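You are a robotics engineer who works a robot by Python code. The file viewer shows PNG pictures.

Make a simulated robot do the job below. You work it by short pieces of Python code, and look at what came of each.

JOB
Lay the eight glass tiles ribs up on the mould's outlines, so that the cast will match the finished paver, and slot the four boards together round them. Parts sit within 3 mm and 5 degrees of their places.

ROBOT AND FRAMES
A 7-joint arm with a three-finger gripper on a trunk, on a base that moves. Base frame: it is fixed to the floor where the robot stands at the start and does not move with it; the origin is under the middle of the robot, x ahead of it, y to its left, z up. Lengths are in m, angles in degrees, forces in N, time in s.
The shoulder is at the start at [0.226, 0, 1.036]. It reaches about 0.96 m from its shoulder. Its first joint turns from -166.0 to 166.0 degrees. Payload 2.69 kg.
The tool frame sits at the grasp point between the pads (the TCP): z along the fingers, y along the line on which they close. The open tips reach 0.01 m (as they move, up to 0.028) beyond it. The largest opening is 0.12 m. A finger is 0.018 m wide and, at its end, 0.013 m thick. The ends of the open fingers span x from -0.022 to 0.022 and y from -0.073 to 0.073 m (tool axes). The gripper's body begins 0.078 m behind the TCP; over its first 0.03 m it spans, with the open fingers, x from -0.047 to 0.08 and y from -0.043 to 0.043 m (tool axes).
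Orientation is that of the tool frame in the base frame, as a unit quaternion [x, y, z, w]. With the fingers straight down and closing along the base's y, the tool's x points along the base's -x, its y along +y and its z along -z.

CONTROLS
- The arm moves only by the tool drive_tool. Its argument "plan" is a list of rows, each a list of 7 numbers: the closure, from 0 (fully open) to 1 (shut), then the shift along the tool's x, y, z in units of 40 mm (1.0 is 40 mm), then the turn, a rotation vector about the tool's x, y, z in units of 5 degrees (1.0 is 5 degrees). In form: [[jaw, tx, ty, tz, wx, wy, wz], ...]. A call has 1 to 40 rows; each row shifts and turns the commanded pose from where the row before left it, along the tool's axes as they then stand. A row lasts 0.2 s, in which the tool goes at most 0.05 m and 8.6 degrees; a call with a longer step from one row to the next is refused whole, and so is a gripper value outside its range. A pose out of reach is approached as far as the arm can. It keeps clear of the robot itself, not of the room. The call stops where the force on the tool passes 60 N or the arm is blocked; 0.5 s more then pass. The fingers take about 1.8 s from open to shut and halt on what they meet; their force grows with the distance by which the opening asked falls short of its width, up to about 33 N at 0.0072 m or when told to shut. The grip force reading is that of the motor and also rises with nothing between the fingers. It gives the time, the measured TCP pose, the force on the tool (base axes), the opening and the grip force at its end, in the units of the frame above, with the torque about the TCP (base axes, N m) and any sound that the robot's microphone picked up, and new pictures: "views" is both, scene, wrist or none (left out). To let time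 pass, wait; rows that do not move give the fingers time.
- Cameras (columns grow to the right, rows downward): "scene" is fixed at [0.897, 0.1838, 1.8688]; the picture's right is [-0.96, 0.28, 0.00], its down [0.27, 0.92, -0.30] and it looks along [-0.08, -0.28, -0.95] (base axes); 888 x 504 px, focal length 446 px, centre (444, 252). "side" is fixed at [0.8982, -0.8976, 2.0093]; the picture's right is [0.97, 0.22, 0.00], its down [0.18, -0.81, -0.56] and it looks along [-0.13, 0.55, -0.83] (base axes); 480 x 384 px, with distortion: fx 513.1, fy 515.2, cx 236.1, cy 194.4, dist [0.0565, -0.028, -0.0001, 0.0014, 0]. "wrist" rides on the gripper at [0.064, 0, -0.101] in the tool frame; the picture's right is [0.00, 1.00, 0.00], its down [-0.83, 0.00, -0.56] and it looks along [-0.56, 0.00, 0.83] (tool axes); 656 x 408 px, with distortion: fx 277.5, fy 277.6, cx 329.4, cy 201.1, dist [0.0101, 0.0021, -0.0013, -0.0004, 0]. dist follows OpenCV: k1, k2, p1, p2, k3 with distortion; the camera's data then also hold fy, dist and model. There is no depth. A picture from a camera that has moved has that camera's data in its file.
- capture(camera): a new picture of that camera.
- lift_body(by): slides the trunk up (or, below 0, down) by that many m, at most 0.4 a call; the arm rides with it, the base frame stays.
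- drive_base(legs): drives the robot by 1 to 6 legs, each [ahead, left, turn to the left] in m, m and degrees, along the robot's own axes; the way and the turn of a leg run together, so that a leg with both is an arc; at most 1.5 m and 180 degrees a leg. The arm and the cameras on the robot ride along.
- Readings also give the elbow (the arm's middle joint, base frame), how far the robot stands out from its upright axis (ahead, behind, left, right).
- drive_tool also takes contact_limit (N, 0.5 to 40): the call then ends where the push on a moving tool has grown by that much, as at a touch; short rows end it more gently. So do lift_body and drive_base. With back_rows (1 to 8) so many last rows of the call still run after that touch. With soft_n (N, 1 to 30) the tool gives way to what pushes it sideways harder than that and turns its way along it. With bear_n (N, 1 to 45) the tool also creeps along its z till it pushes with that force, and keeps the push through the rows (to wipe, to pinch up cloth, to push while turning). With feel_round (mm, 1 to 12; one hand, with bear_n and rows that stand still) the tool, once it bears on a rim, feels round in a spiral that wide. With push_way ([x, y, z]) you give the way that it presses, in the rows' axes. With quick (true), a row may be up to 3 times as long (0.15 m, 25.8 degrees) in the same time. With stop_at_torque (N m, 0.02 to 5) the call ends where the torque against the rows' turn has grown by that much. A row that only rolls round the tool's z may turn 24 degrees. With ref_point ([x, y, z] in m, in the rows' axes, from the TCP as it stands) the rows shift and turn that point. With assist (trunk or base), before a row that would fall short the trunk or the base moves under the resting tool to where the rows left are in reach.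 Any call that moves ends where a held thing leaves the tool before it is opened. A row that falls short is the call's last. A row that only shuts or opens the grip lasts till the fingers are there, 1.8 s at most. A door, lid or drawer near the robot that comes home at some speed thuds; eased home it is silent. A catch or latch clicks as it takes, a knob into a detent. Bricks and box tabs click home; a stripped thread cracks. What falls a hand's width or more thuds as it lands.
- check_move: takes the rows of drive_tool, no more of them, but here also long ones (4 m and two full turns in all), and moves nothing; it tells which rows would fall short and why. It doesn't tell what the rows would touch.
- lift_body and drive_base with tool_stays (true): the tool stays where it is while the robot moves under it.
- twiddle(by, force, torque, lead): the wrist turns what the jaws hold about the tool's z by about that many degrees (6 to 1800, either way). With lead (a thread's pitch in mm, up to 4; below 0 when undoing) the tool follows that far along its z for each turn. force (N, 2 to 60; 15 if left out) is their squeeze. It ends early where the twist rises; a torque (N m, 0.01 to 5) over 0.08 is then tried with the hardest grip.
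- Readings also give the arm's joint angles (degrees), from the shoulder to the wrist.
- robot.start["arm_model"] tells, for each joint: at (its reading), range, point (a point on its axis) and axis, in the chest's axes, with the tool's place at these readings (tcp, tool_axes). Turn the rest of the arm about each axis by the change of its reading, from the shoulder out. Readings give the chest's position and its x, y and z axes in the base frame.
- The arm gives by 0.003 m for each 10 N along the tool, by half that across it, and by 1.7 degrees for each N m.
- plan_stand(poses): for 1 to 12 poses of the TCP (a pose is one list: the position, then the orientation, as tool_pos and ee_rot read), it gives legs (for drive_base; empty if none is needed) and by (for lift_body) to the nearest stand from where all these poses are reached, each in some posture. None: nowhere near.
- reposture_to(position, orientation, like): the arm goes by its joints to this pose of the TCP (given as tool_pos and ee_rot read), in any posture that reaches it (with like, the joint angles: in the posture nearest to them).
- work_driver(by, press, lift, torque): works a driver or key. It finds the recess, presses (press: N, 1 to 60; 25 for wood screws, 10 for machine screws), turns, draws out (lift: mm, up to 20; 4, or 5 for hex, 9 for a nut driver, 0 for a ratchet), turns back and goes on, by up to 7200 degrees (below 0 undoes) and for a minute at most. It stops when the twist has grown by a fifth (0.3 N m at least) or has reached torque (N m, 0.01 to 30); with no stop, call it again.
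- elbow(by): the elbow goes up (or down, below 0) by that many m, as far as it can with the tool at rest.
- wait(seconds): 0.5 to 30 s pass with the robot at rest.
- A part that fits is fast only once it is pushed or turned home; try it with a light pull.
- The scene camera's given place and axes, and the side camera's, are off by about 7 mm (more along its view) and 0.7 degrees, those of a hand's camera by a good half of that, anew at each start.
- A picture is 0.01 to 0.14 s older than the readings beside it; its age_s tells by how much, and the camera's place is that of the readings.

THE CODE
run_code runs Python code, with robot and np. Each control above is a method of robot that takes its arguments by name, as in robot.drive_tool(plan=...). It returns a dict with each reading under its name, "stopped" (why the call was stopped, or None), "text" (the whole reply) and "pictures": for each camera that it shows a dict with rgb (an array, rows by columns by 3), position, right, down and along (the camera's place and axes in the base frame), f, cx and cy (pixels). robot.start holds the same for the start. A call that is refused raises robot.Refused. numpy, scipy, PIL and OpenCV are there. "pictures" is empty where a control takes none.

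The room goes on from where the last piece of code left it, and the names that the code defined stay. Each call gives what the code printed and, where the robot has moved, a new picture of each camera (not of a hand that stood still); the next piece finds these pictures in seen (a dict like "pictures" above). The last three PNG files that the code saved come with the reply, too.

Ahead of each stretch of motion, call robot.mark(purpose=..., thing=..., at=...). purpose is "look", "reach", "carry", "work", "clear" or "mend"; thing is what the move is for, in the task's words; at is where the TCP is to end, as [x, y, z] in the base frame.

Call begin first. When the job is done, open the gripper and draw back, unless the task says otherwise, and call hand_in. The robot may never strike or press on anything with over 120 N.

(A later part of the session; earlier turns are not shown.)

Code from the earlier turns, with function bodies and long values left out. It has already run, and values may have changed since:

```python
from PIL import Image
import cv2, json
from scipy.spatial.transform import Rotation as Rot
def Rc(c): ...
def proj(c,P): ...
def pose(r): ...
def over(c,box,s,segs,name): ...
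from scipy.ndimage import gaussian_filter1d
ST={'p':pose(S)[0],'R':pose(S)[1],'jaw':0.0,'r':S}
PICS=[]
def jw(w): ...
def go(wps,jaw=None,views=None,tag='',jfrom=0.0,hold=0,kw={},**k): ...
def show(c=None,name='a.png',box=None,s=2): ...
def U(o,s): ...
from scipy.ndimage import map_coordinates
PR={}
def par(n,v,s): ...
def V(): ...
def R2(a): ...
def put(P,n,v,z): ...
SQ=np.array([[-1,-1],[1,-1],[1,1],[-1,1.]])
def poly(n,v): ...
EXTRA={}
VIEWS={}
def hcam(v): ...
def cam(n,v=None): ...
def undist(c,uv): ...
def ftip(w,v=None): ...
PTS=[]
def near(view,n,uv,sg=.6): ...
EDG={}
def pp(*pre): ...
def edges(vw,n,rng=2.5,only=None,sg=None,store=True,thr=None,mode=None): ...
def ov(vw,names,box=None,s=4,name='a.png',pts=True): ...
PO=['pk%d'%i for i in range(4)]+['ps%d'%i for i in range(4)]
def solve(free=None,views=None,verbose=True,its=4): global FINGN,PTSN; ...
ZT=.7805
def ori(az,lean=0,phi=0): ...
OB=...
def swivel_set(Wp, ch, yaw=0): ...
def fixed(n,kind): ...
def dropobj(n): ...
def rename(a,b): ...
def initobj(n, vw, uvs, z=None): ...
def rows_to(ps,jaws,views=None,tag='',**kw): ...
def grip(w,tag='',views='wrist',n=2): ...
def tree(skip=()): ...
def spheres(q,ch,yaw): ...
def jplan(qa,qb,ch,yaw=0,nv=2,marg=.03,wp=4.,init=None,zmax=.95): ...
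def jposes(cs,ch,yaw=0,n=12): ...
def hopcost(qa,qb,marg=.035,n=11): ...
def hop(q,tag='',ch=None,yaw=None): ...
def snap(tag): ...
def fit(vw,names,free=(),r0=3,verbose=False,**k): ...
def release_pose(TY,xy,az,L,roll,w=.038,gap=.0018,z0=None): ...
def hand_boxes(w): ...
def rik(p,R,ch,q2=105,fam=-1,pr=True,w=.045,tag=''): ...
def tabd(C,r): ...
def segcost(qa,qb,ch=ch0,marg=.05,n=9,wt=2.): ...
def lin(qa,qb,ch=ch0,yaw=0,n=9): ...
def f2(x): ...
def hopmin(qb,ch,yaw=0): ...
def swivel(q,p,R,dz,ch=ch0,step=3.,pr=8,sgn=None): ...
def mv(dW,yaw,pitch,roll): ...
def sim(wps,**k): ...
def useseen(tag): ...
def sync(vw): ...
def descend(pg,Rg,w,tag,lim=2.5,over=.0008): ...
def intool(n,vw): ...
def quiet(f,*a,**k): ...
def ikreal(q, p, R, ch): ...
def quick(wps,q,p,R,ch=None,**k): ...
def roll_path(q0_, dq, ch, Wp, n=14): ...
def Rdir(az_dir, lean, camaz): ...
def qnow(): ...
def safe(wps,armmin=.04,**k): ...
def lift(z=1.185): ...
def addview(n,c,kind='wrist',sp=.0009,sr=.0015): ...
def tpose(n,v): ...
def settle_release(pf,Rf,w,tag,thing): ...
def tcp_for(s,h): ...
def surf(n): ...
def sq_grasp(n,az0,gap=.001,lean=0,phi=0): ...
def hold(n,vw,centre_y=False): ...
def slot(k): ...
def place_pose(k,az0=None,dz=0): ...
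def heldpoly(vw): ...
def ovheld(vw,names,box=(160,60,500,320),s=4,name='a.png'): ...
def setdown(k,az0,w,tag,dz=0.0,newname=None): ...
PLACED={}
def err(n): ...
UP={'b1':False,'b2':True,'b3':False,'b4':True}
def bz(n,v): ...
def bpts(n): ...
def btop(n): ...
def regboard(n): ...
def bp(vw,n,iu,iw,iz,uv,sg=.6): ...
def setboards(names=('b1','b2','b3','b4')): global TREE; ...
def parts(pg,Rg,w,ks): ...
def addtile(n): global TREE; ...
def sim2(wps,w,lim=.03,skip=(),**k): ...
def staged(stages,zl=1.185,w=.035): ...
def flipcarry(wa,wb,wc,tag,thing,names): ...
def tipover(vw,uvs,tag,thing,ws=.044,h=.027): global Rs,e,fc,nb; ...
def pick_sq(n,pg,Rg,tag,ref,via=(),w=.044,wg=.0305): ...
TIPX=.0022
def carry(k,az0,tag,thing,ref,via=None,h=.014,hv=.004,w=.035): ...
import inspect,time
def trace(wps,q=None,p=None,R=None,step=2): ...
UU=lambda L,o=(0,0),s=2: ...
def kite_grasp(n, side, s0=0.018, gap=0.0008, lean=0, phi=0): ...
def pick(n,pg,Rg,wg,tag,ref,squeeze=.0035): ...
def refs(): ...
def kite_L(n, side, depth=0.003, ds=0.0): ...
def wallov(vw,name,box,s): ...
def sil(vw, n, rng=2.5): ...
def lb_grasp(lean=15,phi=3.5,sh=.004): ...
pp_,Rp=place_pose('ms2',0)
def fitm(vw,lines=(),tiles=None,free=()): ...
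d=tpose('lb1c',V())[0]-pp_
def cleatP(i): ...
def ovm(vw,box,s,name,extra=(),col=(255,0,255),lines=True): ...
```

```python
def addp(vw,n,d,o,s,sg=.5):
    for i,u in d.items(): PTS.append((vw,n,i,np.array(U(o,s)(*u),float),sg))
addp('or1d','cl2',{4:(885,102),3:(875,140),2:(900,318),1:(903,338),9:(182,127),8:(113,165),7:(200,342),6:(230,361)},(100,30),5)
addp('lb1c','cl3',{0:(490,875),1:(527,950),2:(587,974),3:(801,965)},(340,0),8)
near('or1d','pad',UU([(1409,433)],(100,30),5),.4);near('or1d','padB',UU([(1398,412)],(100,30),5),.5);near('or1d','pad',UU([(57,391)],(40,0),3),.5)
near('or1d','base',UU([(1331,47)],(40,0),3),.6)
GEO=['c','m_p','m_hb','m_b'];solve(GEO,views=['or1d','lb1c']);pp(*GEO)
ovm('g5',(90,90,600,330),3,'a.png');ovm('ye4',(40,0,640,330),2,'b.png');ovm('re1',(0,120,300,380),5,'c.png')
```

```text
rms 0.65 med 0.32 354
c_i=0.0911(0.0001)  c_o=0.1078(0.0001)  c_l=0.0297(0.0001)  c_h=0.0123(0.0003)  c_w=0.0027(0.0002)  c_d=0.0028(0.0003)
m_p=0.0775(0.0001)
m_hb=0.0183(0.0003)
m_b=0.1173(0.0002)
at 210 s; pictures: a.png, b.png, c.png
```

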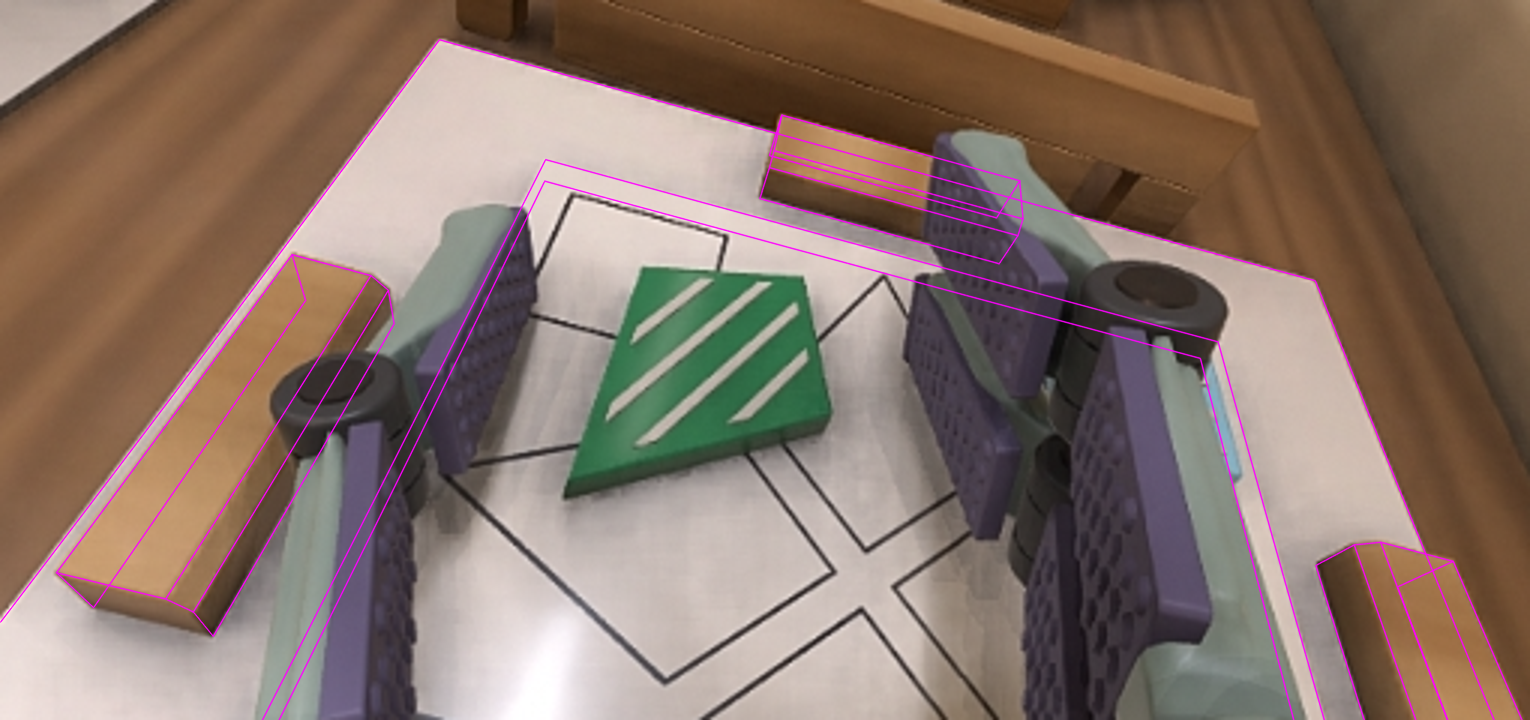

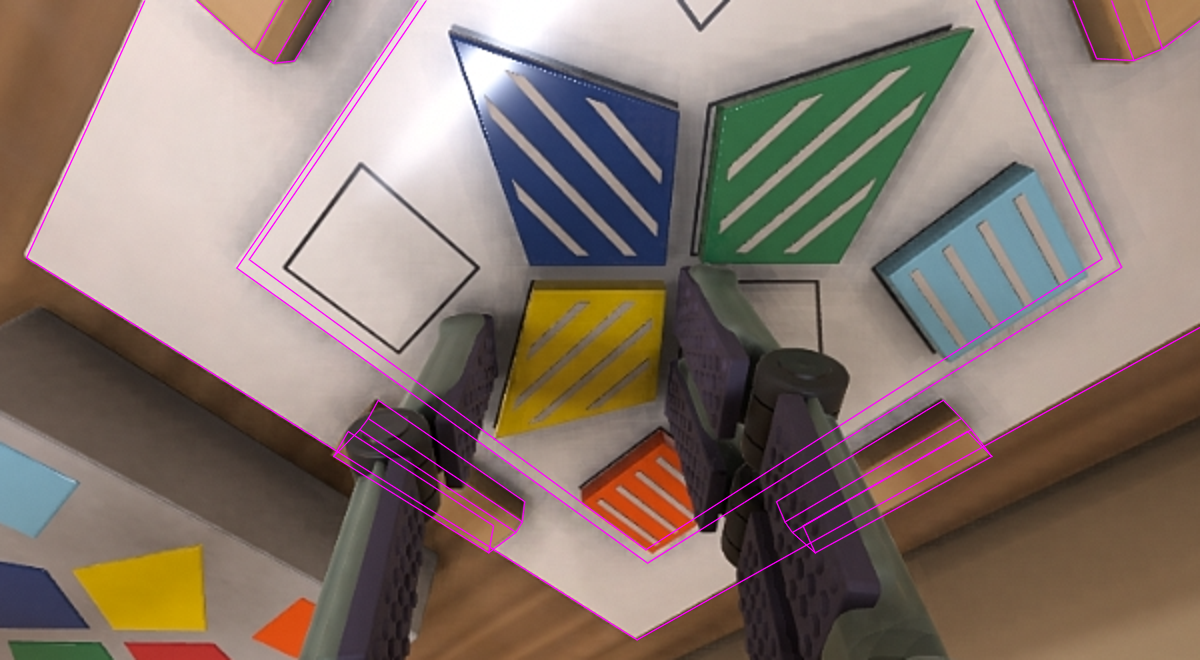

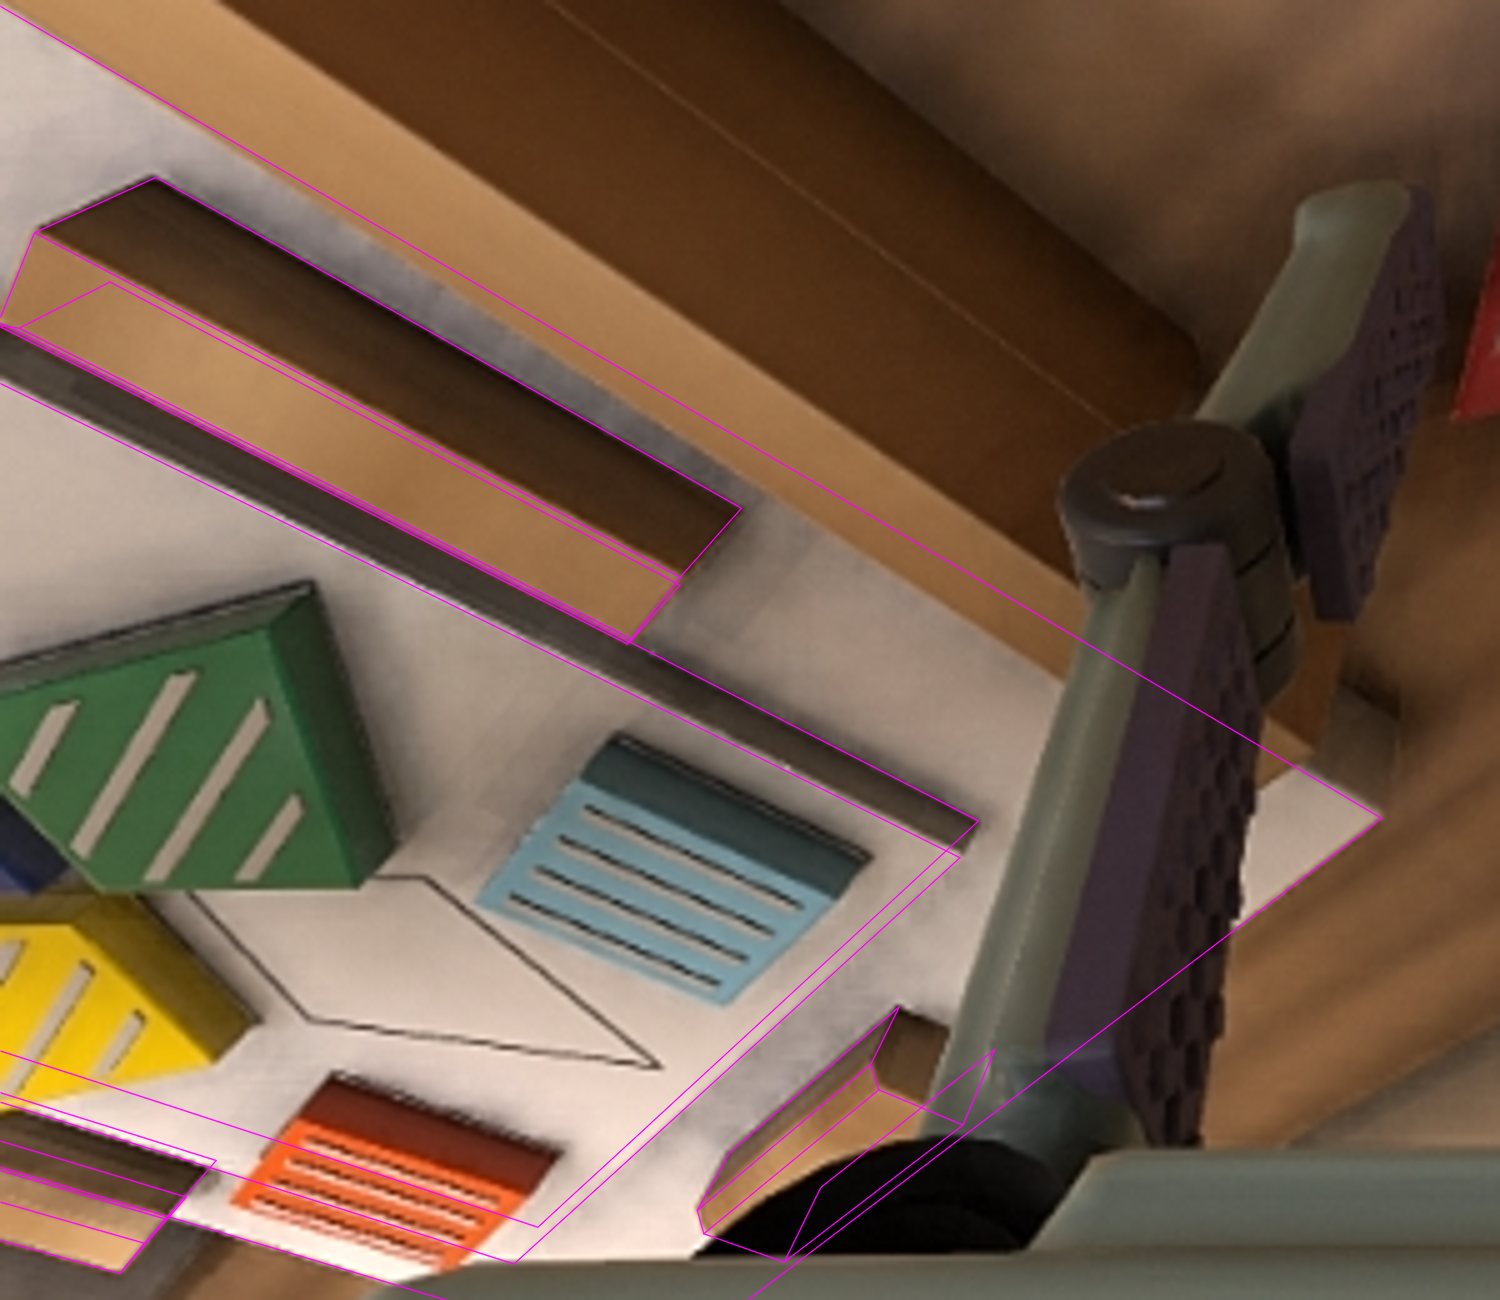

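```python
par('bd_c',.0025,.002)
def bprof(n,v):
    l,no,ni,h,c=v['bd_l'],v['bd_no'],v['bd_ni'],v['bd_h'],v['bd_c']
    if UP[n[:2]]: z=v['bd_nu'];half=[(l,0),(l,h),(no+c,h),(no,h-c),(no,z),(ni,z),(ni,h-c),(ni-c,h)]
    else: z=v['bd_nz'];half=[(l,h),(l,0),(no+c,0),(no,c),(no,z),(ni,z),(ni,c),(ni-c,0)]
    return np.array(half+[(-u,z) for u,z in half[::-1]])
def bmesh(n):
    def f(v):
        pr=bprof(n,v);o=np.array([[u,w,z] for w in(-v['bd_t'],v['bd_t']) for u,z in pr]);P=put(o[:,:2],n,v,0);P[:,2]=o[:,2]+bz(n,v);return P
    return f
def wire(P): return [np.r_[P[:16],P[:1]],np.r_[P[16:],P[16:17]]]+[P[[k,k+16]] for k in range(16)]
for n in('b1','b2','b3','b4'): EXTRA[n+'M']=bmesh(n)
bw=lambda *ns:[x for n in ns for x in wire(poly(n+'M',V()))]
ovm('g1',(100,120,260,230),8,'a.png',bw('b2'),lines=False);ovm('g5',(225,0,345,120),9,'b.png',bw('b3','b4'),lines=False);ovm('b1v',(0,90,160,220),8,'c.png',bw('b1'),lines=False)
```

```text
at 210 s; pictures: a.png, b.png, c.png
```

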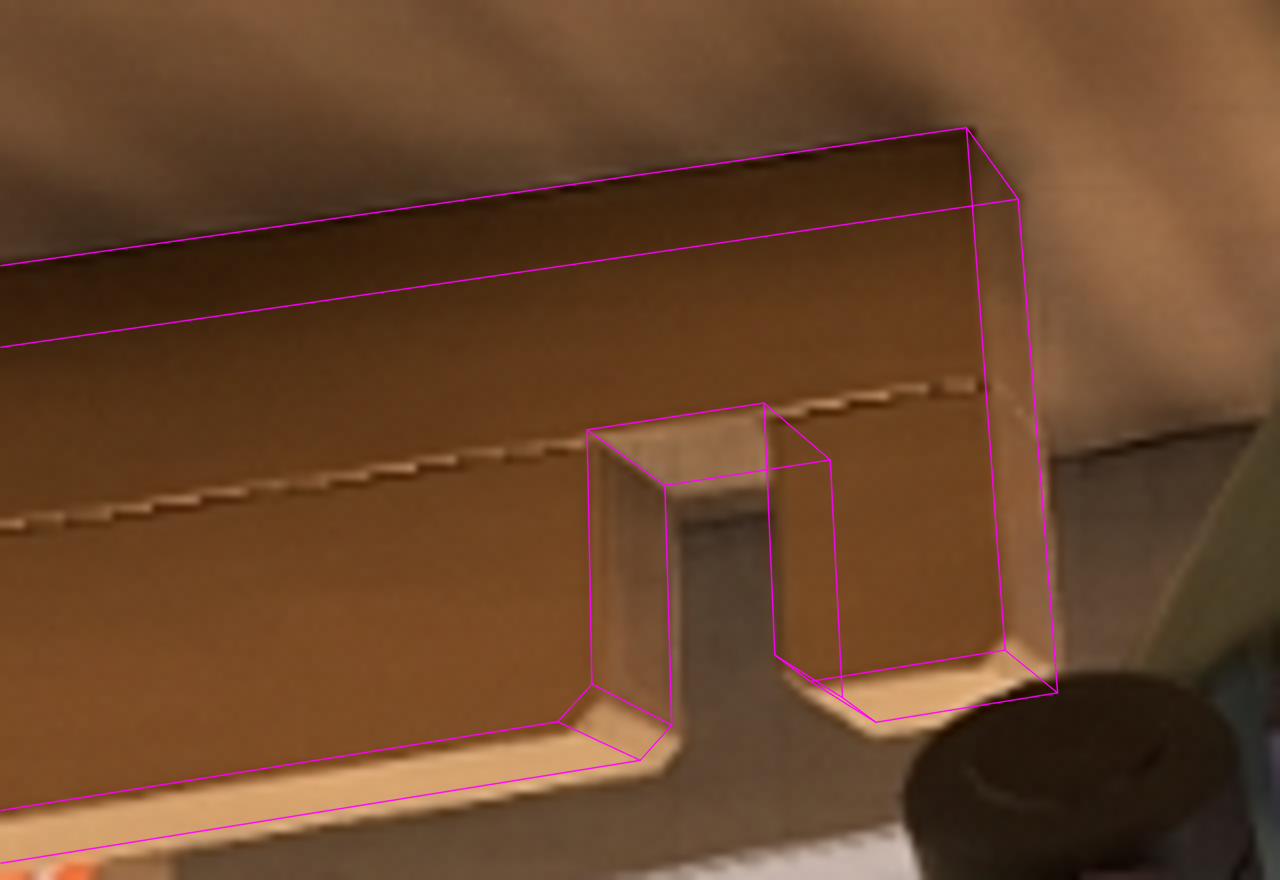

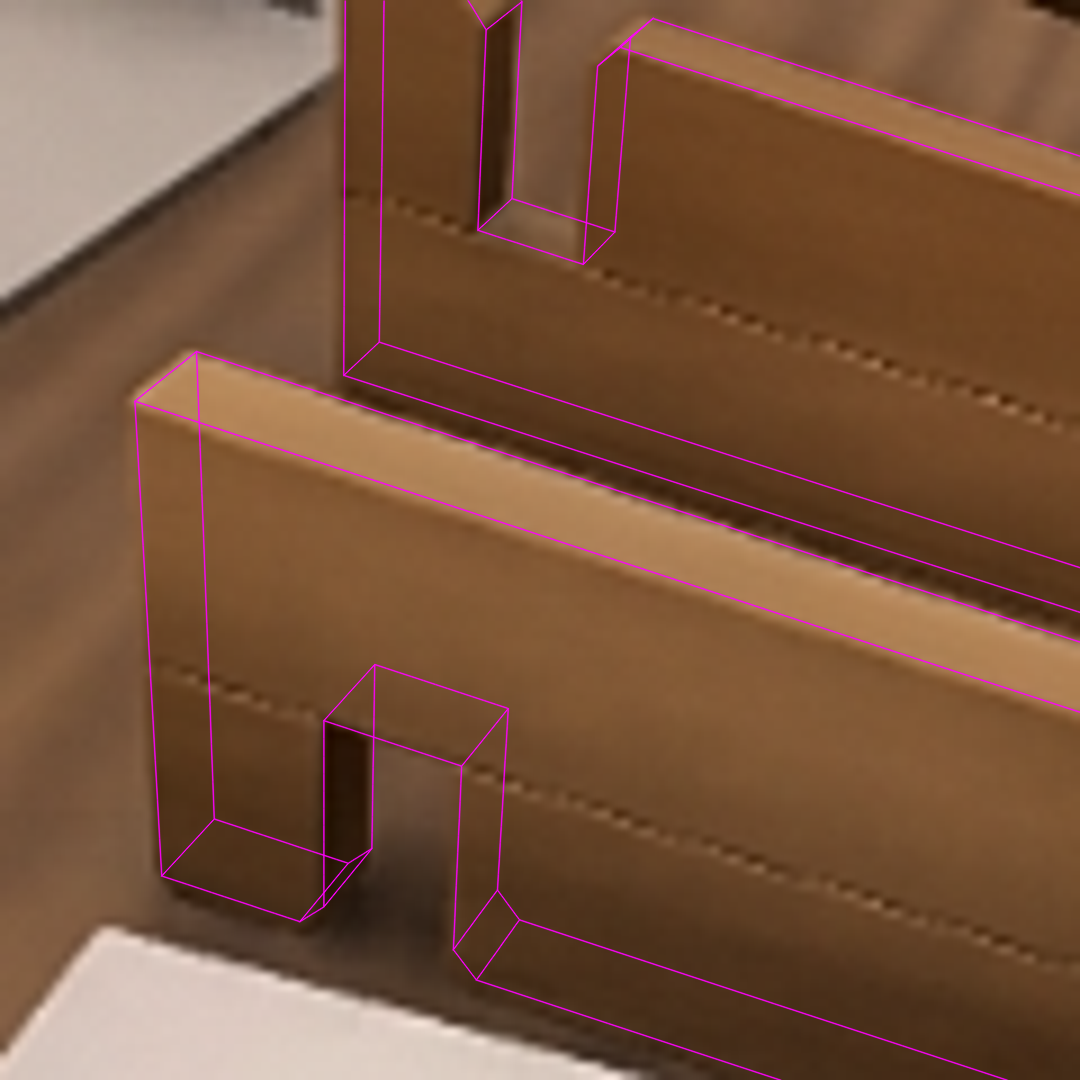

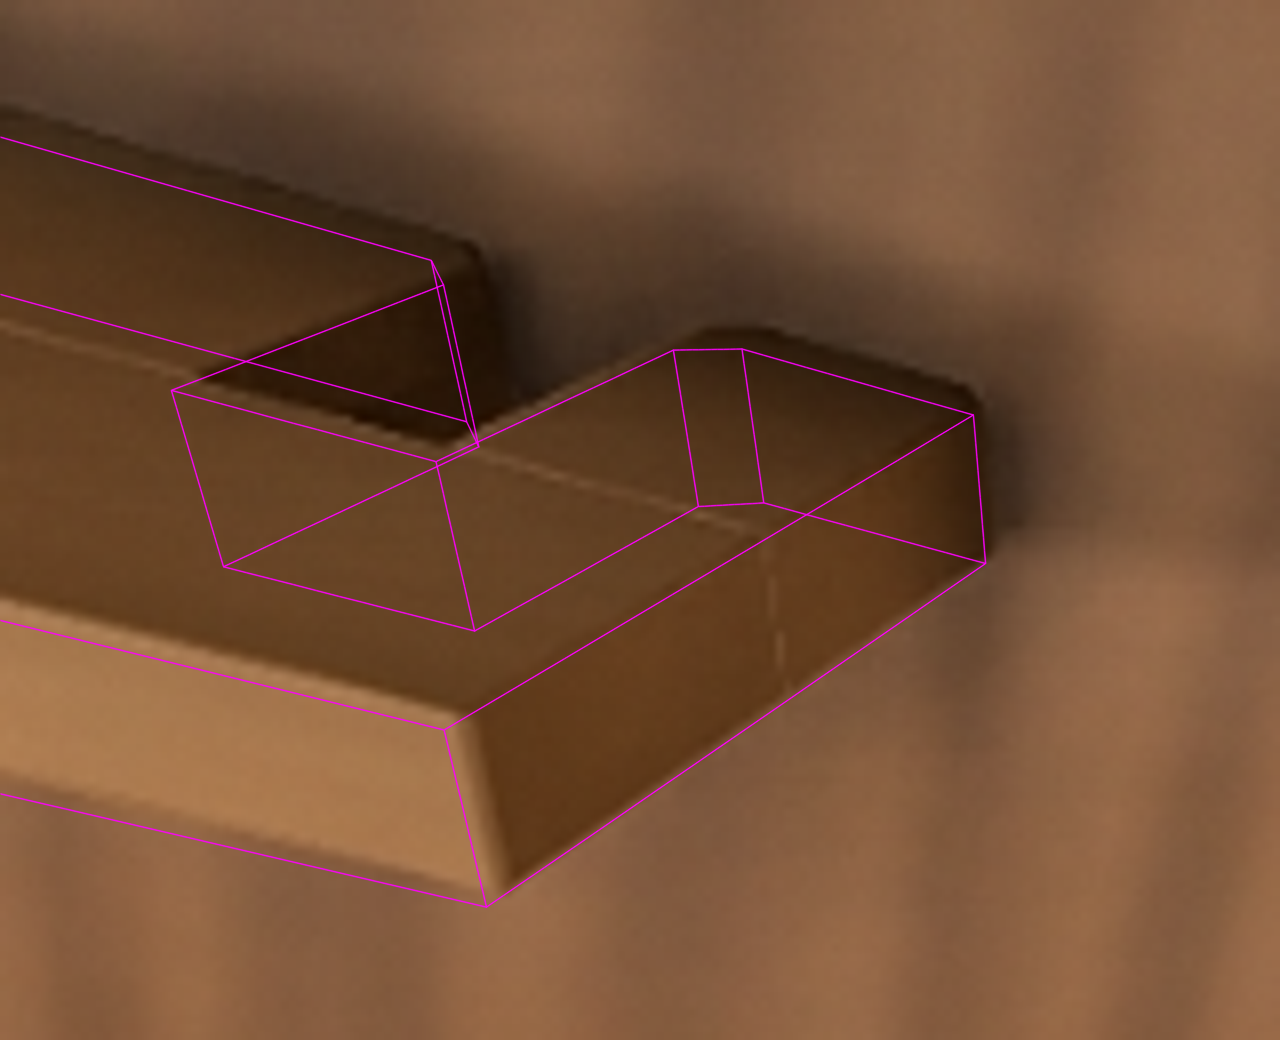

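```python
addp('g1','b2M',{15:(966,135),10:(592,443),11:(768,414),24:(660,772),25:(682,742),29:(875,738)},(100,120),8,.7)
addp('b1v','b1M',{16:(470,712),0:(508,893),17:(982,392),20:(450,446),21:(197,376)},(0,90),8,.7)
solve(['b1','b2','g1','b1v','green.old','blue.bl2'],verbose=False);pp('b1','b2');setboards()
BD=.024 # grip depth
def bd_grasp(n,az0):
    v=V();a=v[n+'_a'];az=a+180*np.round((az0-a)/180);return np.array([v[n+'_x'],v[n+'_y'],bz(n,v)+v['bd_h']-BD+ftip(.012)+TIPX]),ori(az)
pg,Rg=bd_grasp('b2',0);print(pg,ftip(.012));parts(pg,Rg,.03,['wall','paver','b2'])
wp=[(ST['p']+[0,0,.016],ST['R'],.012),(ST['p']+[.008,-.04,.034],ori(-1,11,2)),(pg+[-.006,.035,.048],Rg),(pg+[0,0,.04],Rg),(pg,Rg,.02)]
if sim2(wp,.03,lim=.02):
    robot.mark(purpose='reach',thing='board with notches up',at=pg.tolist())
    r=go(wp,jaw=jw(.03),jfrom=.3,views='wrist',tag='B2a');addview('B2a',PICS[-1]);ovm('B2a',(230,0,430,360),3,'a.png',bw('b2'),lines=False)
```

```text
b1_x=0.7318(0.0004)  b1_y=-0.4980(0.0006)  b1_a=8.7256(0.3173)
b2_x=0.9982(0.0005)  b2_y=-0.3631(0.0006)  b2_a=-6.6251(0.3613)
[ 0.9982 -0.3631  0.8307] 0.027450571542591465
    wall [120, 118, 119, 108, 107, 108, 103, 129, 44]
    paver [37, 37, 45, 80, 82, 87, 92, 100, 116]
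    b2 [9, 16, 29, 9, 16, 29, 84, 84, 96]
n 15 err 0.0000 q [ 69. 102. -97.  91. -78.  82.  27.] min elb z 1.106 {'mould': (0.007, 0), 'b2': (0.009, 12), 'cleat': (0.013, 0), 'Tblue.m': (0.008, 0), 'Tlb1.m': (0.0, 0)}
B2a t 213.8 stop None p [ 0.9941 -0.3641  0.8312] err mm [-4.1 -1.   0.5] deg [-0.1  0.  -0.4] F [0.1, 0.2, -0.9] w 0.0305 f 0.1 q [70.1, 101.9, -97.4, 92.2, -78.4, 82.3, 27.5] elb [0.6471, -0.4564, 1.1071] {}
at 214 s; pictures: scene, wrist, side, a.png
```

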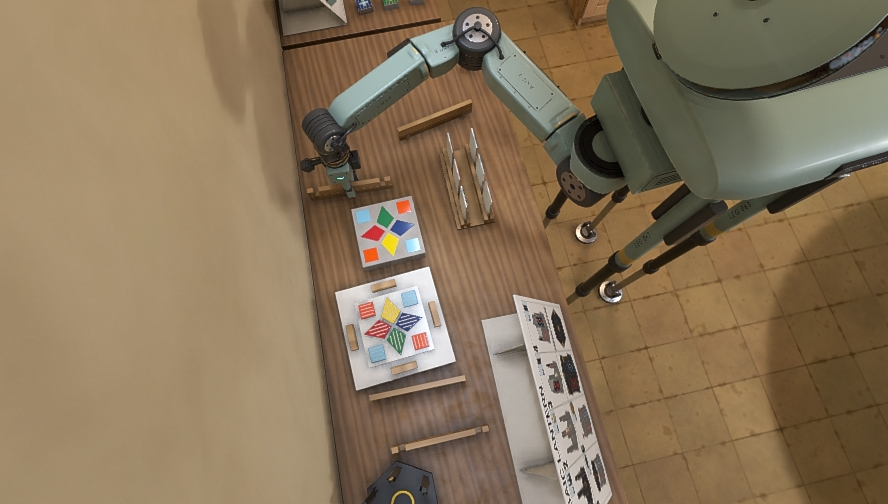

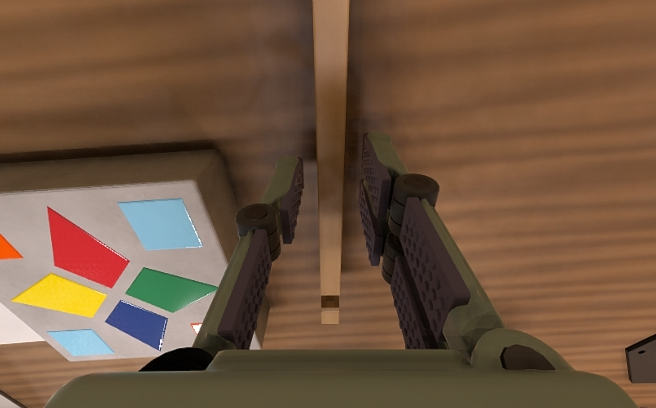

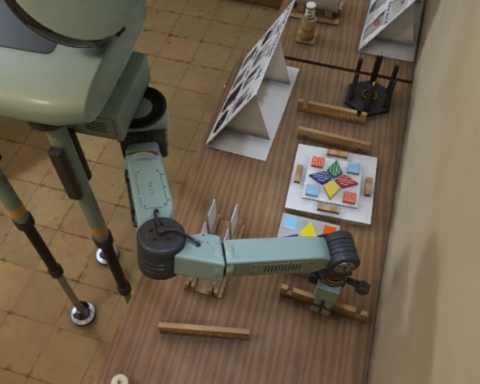

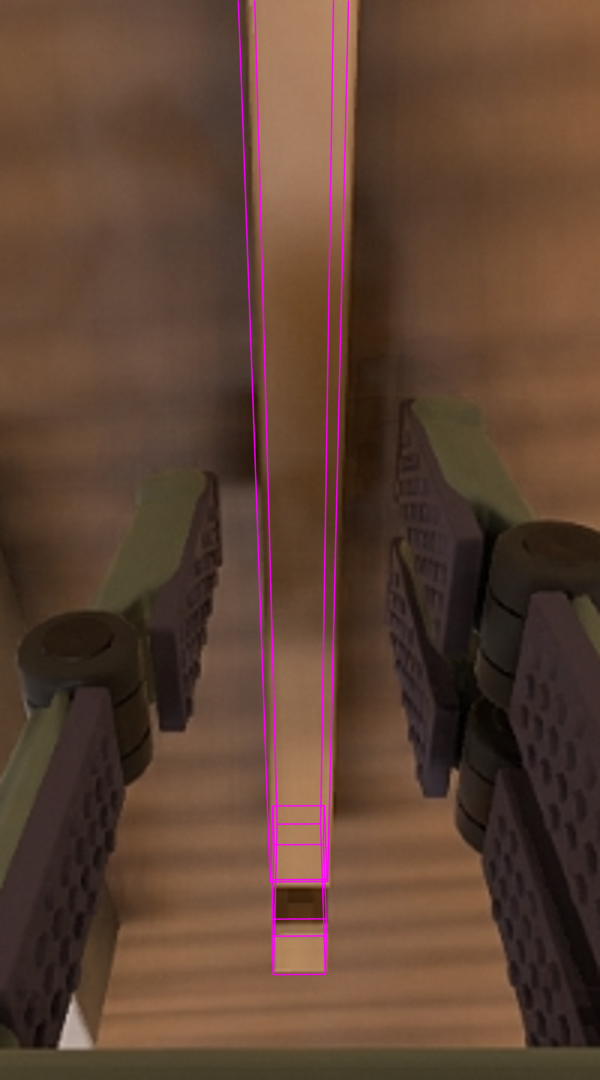

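```python
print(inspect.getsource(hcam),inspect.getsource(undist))
def toolray(pic,uv):
    p,R=hcam(V());x=undist(pic,np.array(uv,float));x=np.c_[x[:,:2],np.ones(len(x))];return p,x@R.T
def ontool(pic,uv,z):
    p,d=toolray(pic,uv);return p+d*((z-p[2])/d[:,2])[:,None]
def toolproj(pic,P):
    p,R=hcam(V());return proj(dict(pic,position=p,right=R[:,0],down=R[:,1],along=R[:,2]),P)
def bline(pic,z,y0=0.,a0=0.,rng=3.5,xs=np.r_[np.arange(.062,.014,-.003),np.arange(-.035,-.072,-.004)],show_=None):
    img=pic['rgb'].astype(np.float32);t=V()['bd_t'];res=[]
    for it in range(2):
        res=[];ss=np.arange(-rng-1.5,rng+1.51,.25)
        for x in xs:
            for sd in(-1,1):
                u=toolproj(pic,[[x,y0+a0*x+sd*t,z]])[0]
                if u[1]<3: continue
                G=u+np.c_[ss*sd,0*ss][:,None]+np.array([[0,-1.5],[0,0],[0,1.5]])[None]
                pf_=np.stack([map_coordinates(img[...,k],[G[...,1],G[...,0]],order=1).mean(1) for k in range(3)],1)
                d=np.zeros(len(ss));d[2:-2]=np.linalg.norm(pf_[:-4]-pf_[4:],axis=1);d=gaussian_filter1d(d,1.5);k=6+int(np.argmax(d[6:-6]))
                if d[k]<6 or k in(6,len(ss)-7): continue
                dk=.5*(d[k-1]-d[k+1])/(d[k-1]-2*d[k]+d[k+1]-1e-9);res.append((u[0]+sd*(ss[k]+dk*.25),u[1],sd))
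        res=np.array(res);P=ontool(pic,res[:,:2],z);A=np.c_[np.ones(len(P)),P[:,0],res[:,2]];w=np.ones(len(P))
        for _ in range(6):
            c=np.linalg.lstsq(A*w[:,None],P[:,1]*w,rcond=None)[0];e=P[:,1]-A@c;w=1/np.sqrt(1+(e/.0002)**2)
        y0,a0=c[0],c[1];rng=2
    print('board y %.2f mm, yaw in tool %.2f deg, width %.2f, n %d, mad %.2f'%(c[0]*1e3,np.degrees(c[1]),2e3*c[2],len(P),np.median(abs(e))*1e3))
    if show_:
        im=over(pic,(290,0,370,360),3,[],None)
        for u in res: cv2.circle(im,(int((u[0]+.5-290)*3),int((u[1]+.5)*3)),1,(0,255,0),-1)
        Image.fromarray(im).save(show_)
    return c
def bprofile(pic,z,y=0,a=0,x0=-.06,x1=-.125):
    xs=np.arange(x0,x1,-.0005);img=pic['rgb'].astype(np.float32).mean(2)
    L=np.mean([map_coordinates(img,toolproj(pic,np.c_[xs,y+a*xs+dy,np.full(len(xs),z)])[:,::-1].T,order=1) for dy in(-.003,-.0015,0,.0015,.003)],0)
    g=gaussian_filter1d(np.gradient(L),1);pk=[i for i in range(2,len(g)-2) if abs(g[i])>1.5 and abs(g[i])>=abs(g[i-1]) and abs(g[i])>abs(g[i+1])]
    print('cross edges',[(round((xs[i]-.0005*.5*(g[i-1]-g[i+1])/(g[i-1]-2*g[i]+g[i+1]))*1e3,1),round(g[i],1)) for i in pk])
zb=pose(r)[0][2]+.0009-ZT-V()['bd_h'];print(zb)
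c=bline(PICS[-1],zb,show_='a.png');bprofile(PICS[-1],zb,c[0],c[1]);show(PICS[-1],'b.png',(300,270,360,340),14)
```

```text
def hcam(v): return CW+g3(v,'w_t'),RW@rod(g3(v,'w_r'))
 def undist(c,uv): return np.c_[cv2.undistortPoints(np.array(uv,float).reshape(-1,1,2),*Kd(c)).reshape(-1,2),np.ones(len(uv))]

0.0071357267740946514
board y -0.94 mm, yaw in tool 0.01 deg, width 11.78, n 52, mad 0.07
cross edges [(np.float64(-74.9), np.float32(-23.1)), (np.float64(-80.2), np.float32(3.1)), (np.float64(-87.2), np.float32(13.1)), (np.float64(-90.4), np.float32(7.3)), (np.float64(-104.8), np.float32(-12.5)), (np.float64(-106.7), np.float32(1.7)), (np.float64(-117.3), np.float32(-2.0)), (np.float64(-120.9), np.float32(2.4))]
at 214 s; pictures: a.png, b.png
```

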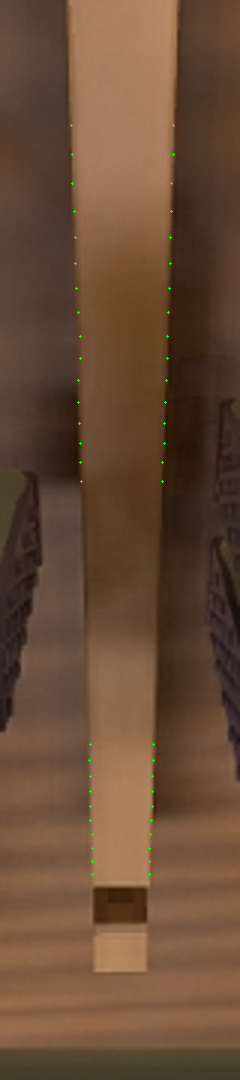

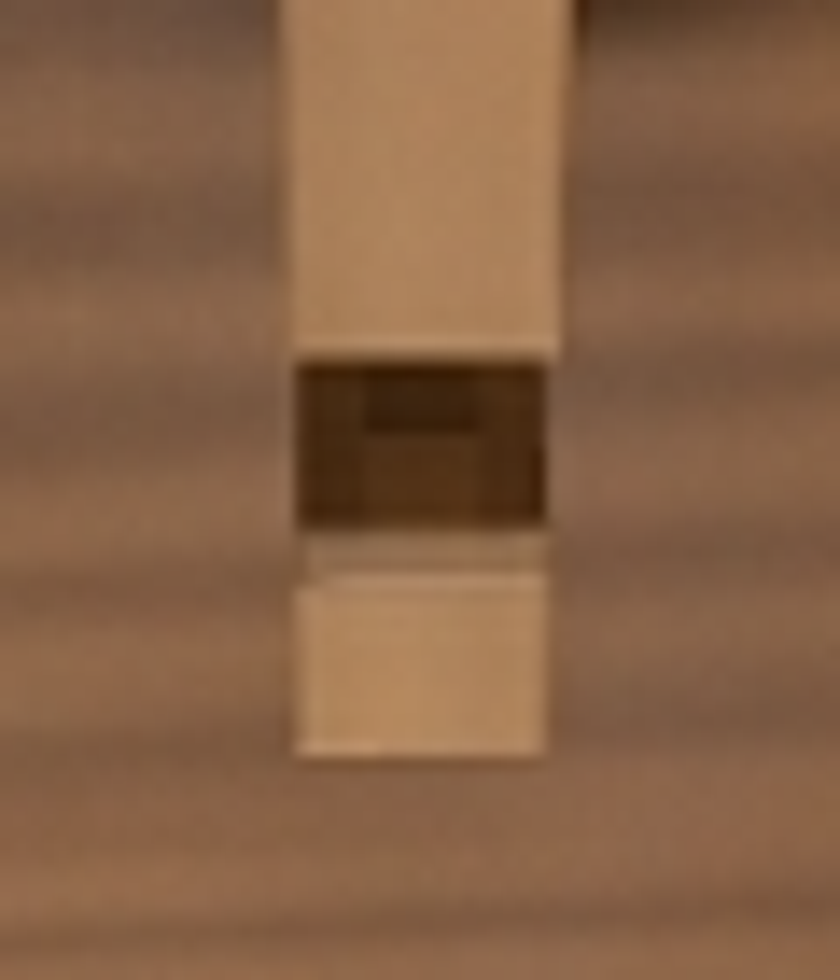

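```python
PR['bd_c'][0]=.0016
fit('B2a',PO,r0=4);ov('B2a',PO,box=(0,180,260,370),s=5,name='b.png');pp('B2a','p');print(tpose('B2a',V())[0]-pose(r)[0])
r=rows_to([(ST['p']+ST['R']@[0,-.0009*f_,0],ST['R']) for f_ in(.6,1,1)],[jw(.018),jw(.0065),jw(.0065)],'wrist','B2g');addview('B2g',PICS[-1])
fit('B2g',PO,r0=4);zb=tpose('B2g',V())[0][2]-ZT-V()['bd_h'];print(zb);c=bline(PICS[-1],zb,show_='a.png');bprofile(PICS[-1],zb,c[0],c[1])
```

```text
B2a {'pk0': 47, 'pk1': 49, 'pk2': 29, 'pk3': 33, 'ps0': 12, 'ps1': 51, 'ps2': 0, 'ps3': 40} pose-cmd mm [-0.7 -2.1  2.9]
B2a_tx=0.0010(0.0002)  B2a_rx=-0.0038(0.0009)  B2a_ty=-0.0005(0.0002)  B2a_ry=-0.0025(0.0008)  B2a_tz=0.0010(0.0003)  B2a_rz=0.0023(0.0007)
p_h=0.0388(0.0004)  p_x=0.9335(0.0006)  p_y=-0.2175(0.0004)  p_a=-2.3229(0.0640)
[ 0.0034 -0.0011  0.0024]
B2g t 215.2 stop None p [ 0.9945 -0.3632  0.8343] err mm [-3.8 -1.   3.6] deg [-0.2  0.  -0.4] F [-0.1, -0.1, 0.1] w 0.0118 f 20.0 q [70.0, 102.0, -97.4, 92.3, -78.3, 82.4, 27.7] elb [0.6471, -0.4564, 1.1071] {}
B2g {'pk0': 48, 'pk1': 49, 'pk2': 32, 'pk3': 37, 'ps0': 14, 'ps1': 51, 'ps2': 0, 'ps3': 41} pose-cmd mm [-0.6 -2.   4. ]
0.009766084318915312
board y 0.17 mm, yaw in tool 0.19 deg, width 11.86, n 52, mad 0.07
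cross edges [(np.float64(-77.1), np.float32(-22.7)), (np.float64(-82.7), np.float32(2.3)), (np.float64(-89.5), np.float32(12.5)), (np.float64(-92.9), np.float32(4.7)), (np.float64(-107.5), np.float32(-9.2)), (np.float64(-120.5), np.float32(-2.0))]
at 215 s; pictures: scene, wrist, side, b.png, a.png
```

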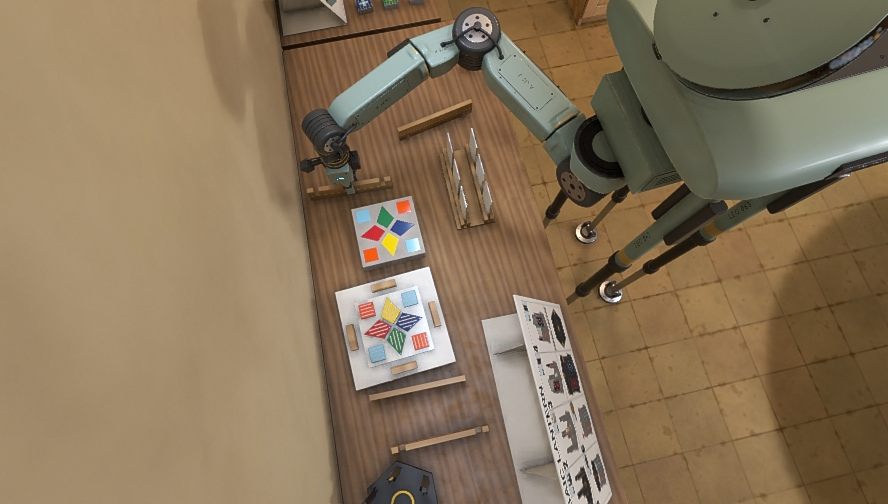

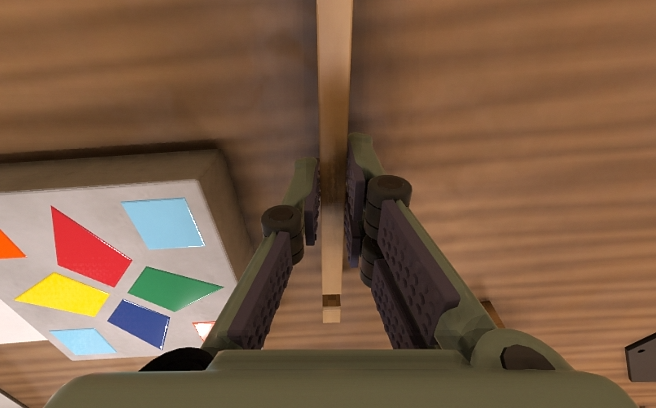

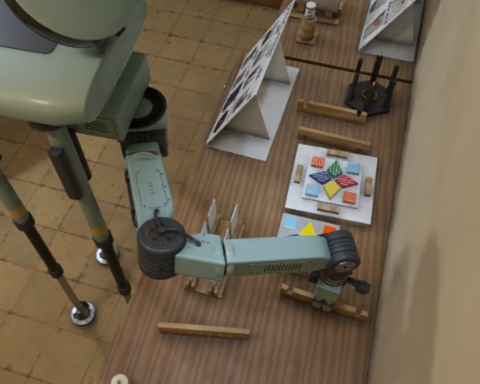

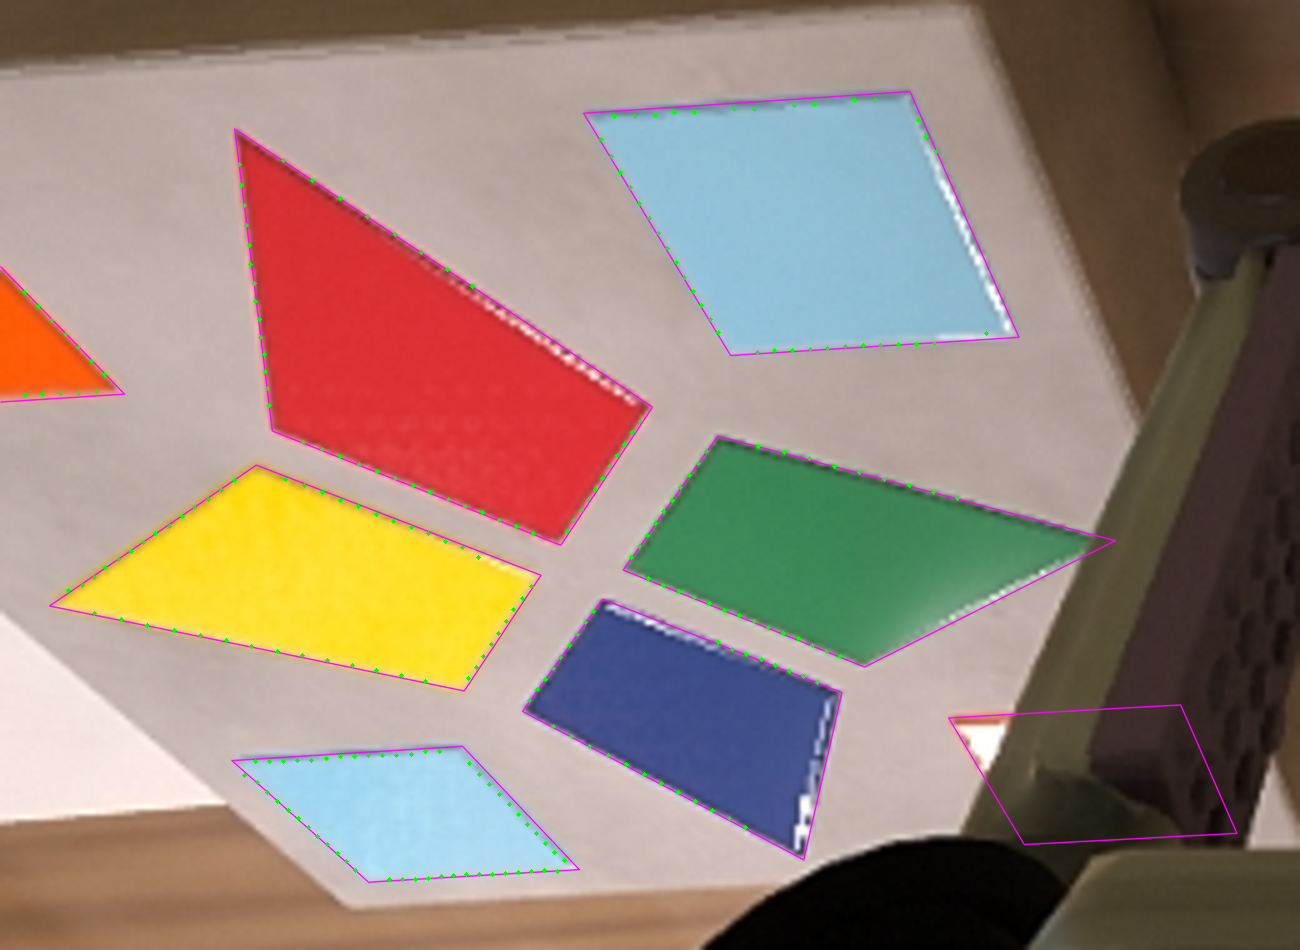

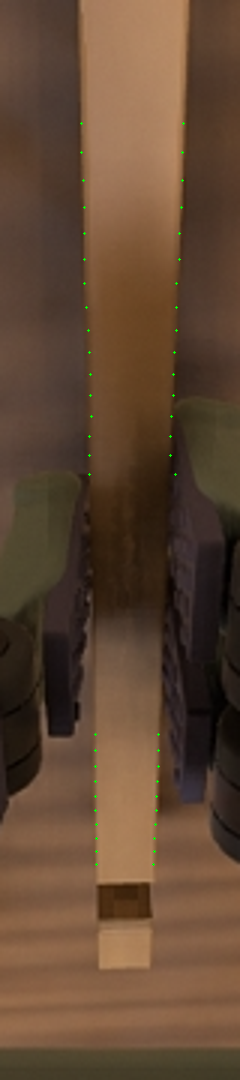

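```python
BH=dict(z=.0094,y=c[0],a=c[1],dx=0.)
def bd_slot(i,r=.0843):
    v=V();return R2(v['m_a']+90*i)@[r,0]+[v['m_x'],v['m_y']],v['m_a']+90*i+90
def bd_place(i,az0,r=.0846,u=0.):
    v=V();c_,a=bd_slot(i,r);az=a+180*np.round((az0-a)/180);R=ori(az+np.degrees(BH['a']))
    return np.r_[c_+R2(az)@[u,0],v['zt']+v['m_hb']+v['bd_h']]-R@[BH['dx'],BH['y'],BH['z']],R
def heldmesh(vw,n):
    p,R=tpose(vw,V());v=V();pr=bprof(n,v)
    o=np.array([[u+BH['dx'],w+BH['y']+BH['a']*u,BH['z']+v['bd_h']-z] for w in(-v['bd_t'],v['bd_t']) for u,z in pr]);return p+o@R.T
def maskheld(vw):
    P=np.array([[x,BH['y']+BH['a']*x+s*.0075,BH['z']] for x,s in[(.075,-1),(.075,1),(-.112,1),(-.112,-1)]]);VIEWS[vw]['heldp']=np.round(toolproj(VIEWS[vw],P)).astype(np.int32)
sync('B2g');OB.pop('b2');TREE=tree()
pp_,Rp=bd_place(3,0);print(pp_)
wp=[(ST['p']+[0,0,.015],ST['R'],.012),(ST['p']+[-.001,.008,.058],ST['R']),(pp_+[0,-.012,.042],Rp),(pp_+[0,0,.028],Rp),(pp_+[0,0,.017],Rp,.012)]
if sim2(wp,.012,lim=.02):
    robot.mark(purpose='carry',thing='board with notches up',at=pp_.tolist())
    r=go(wp,views='wrist',tag='B2h');addview('B2h',PICS[-1]);maskheld('B2h');fitm('B2h');c=bline(PICS[-1],BH['z']);bprofile(PICS[-1],BH['z'],c[0],c[1])
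    p,R=tpose('B2h',V());print('hover mm',((p-pp_)*1e3).round(1),'deg',np.degrees(Rot.from_matrix(R@Rp.T).as_rotvec()).round(2))
    ovm('B2h',(0,0,480,360),3,'a.png',[np.r_[poly(n,V()),poly(n,V())[:1]] for n in PLACED])
```

```text
[ 0.9775 -0.0727  0.8528]
n 14 err 0.0000 q [ 46. 108. -94. 105. -73.  82.  58.] min elb z 1.110 {}
B2h t 218.3 stop None p [ 0.9766 -0.0715  0.8675] err mm [-0.9  1.2 -2.3] deg [ 0.   0.3 -0.3] F [-0.6, -1.0, -1.8] w 0.0118 f 19.6 q [45.6, 107.9, -93.9, 105.6, -73.4, 81.8, 58.6] elb [0.7619, -0.3556, 1.1482] {}
B2h {'lb2.m': 30, 'or2.m': 40, 'green.m': 29, 'blue.m': 29, 'yel.m': 22, 'red.m': 40, 'or1.m': 39, 'lb1.m': 0} pose-cmd mm [ 0.3  1.4 -2.3]
board y 0.09 mm, yaw in tool 0.17 deg, width 11.98, n 52, mad 0.12
cross edges [(np.float64(-74.3), np.float32(1.8)), (np.float64(-76.7), np.float32(-32.2)), (np.float64(-82.2), np.float32(2.9)), (np.float64(-89.1), np.float32(14.3)), (np.float64(-93.2), np.float32(8.3)), (np.float64(-107.1), np.float32(-15.1)), (np.float64(-112.1), np.float32(2.3)), (np.float64(-123.1), np.float32(-2.0))]
hover mm [ 0.3  1.4 14.7] deg [-0.11  0.29 -0.07]
at 218 s; pictures: scene, wrist, side, a.png
```

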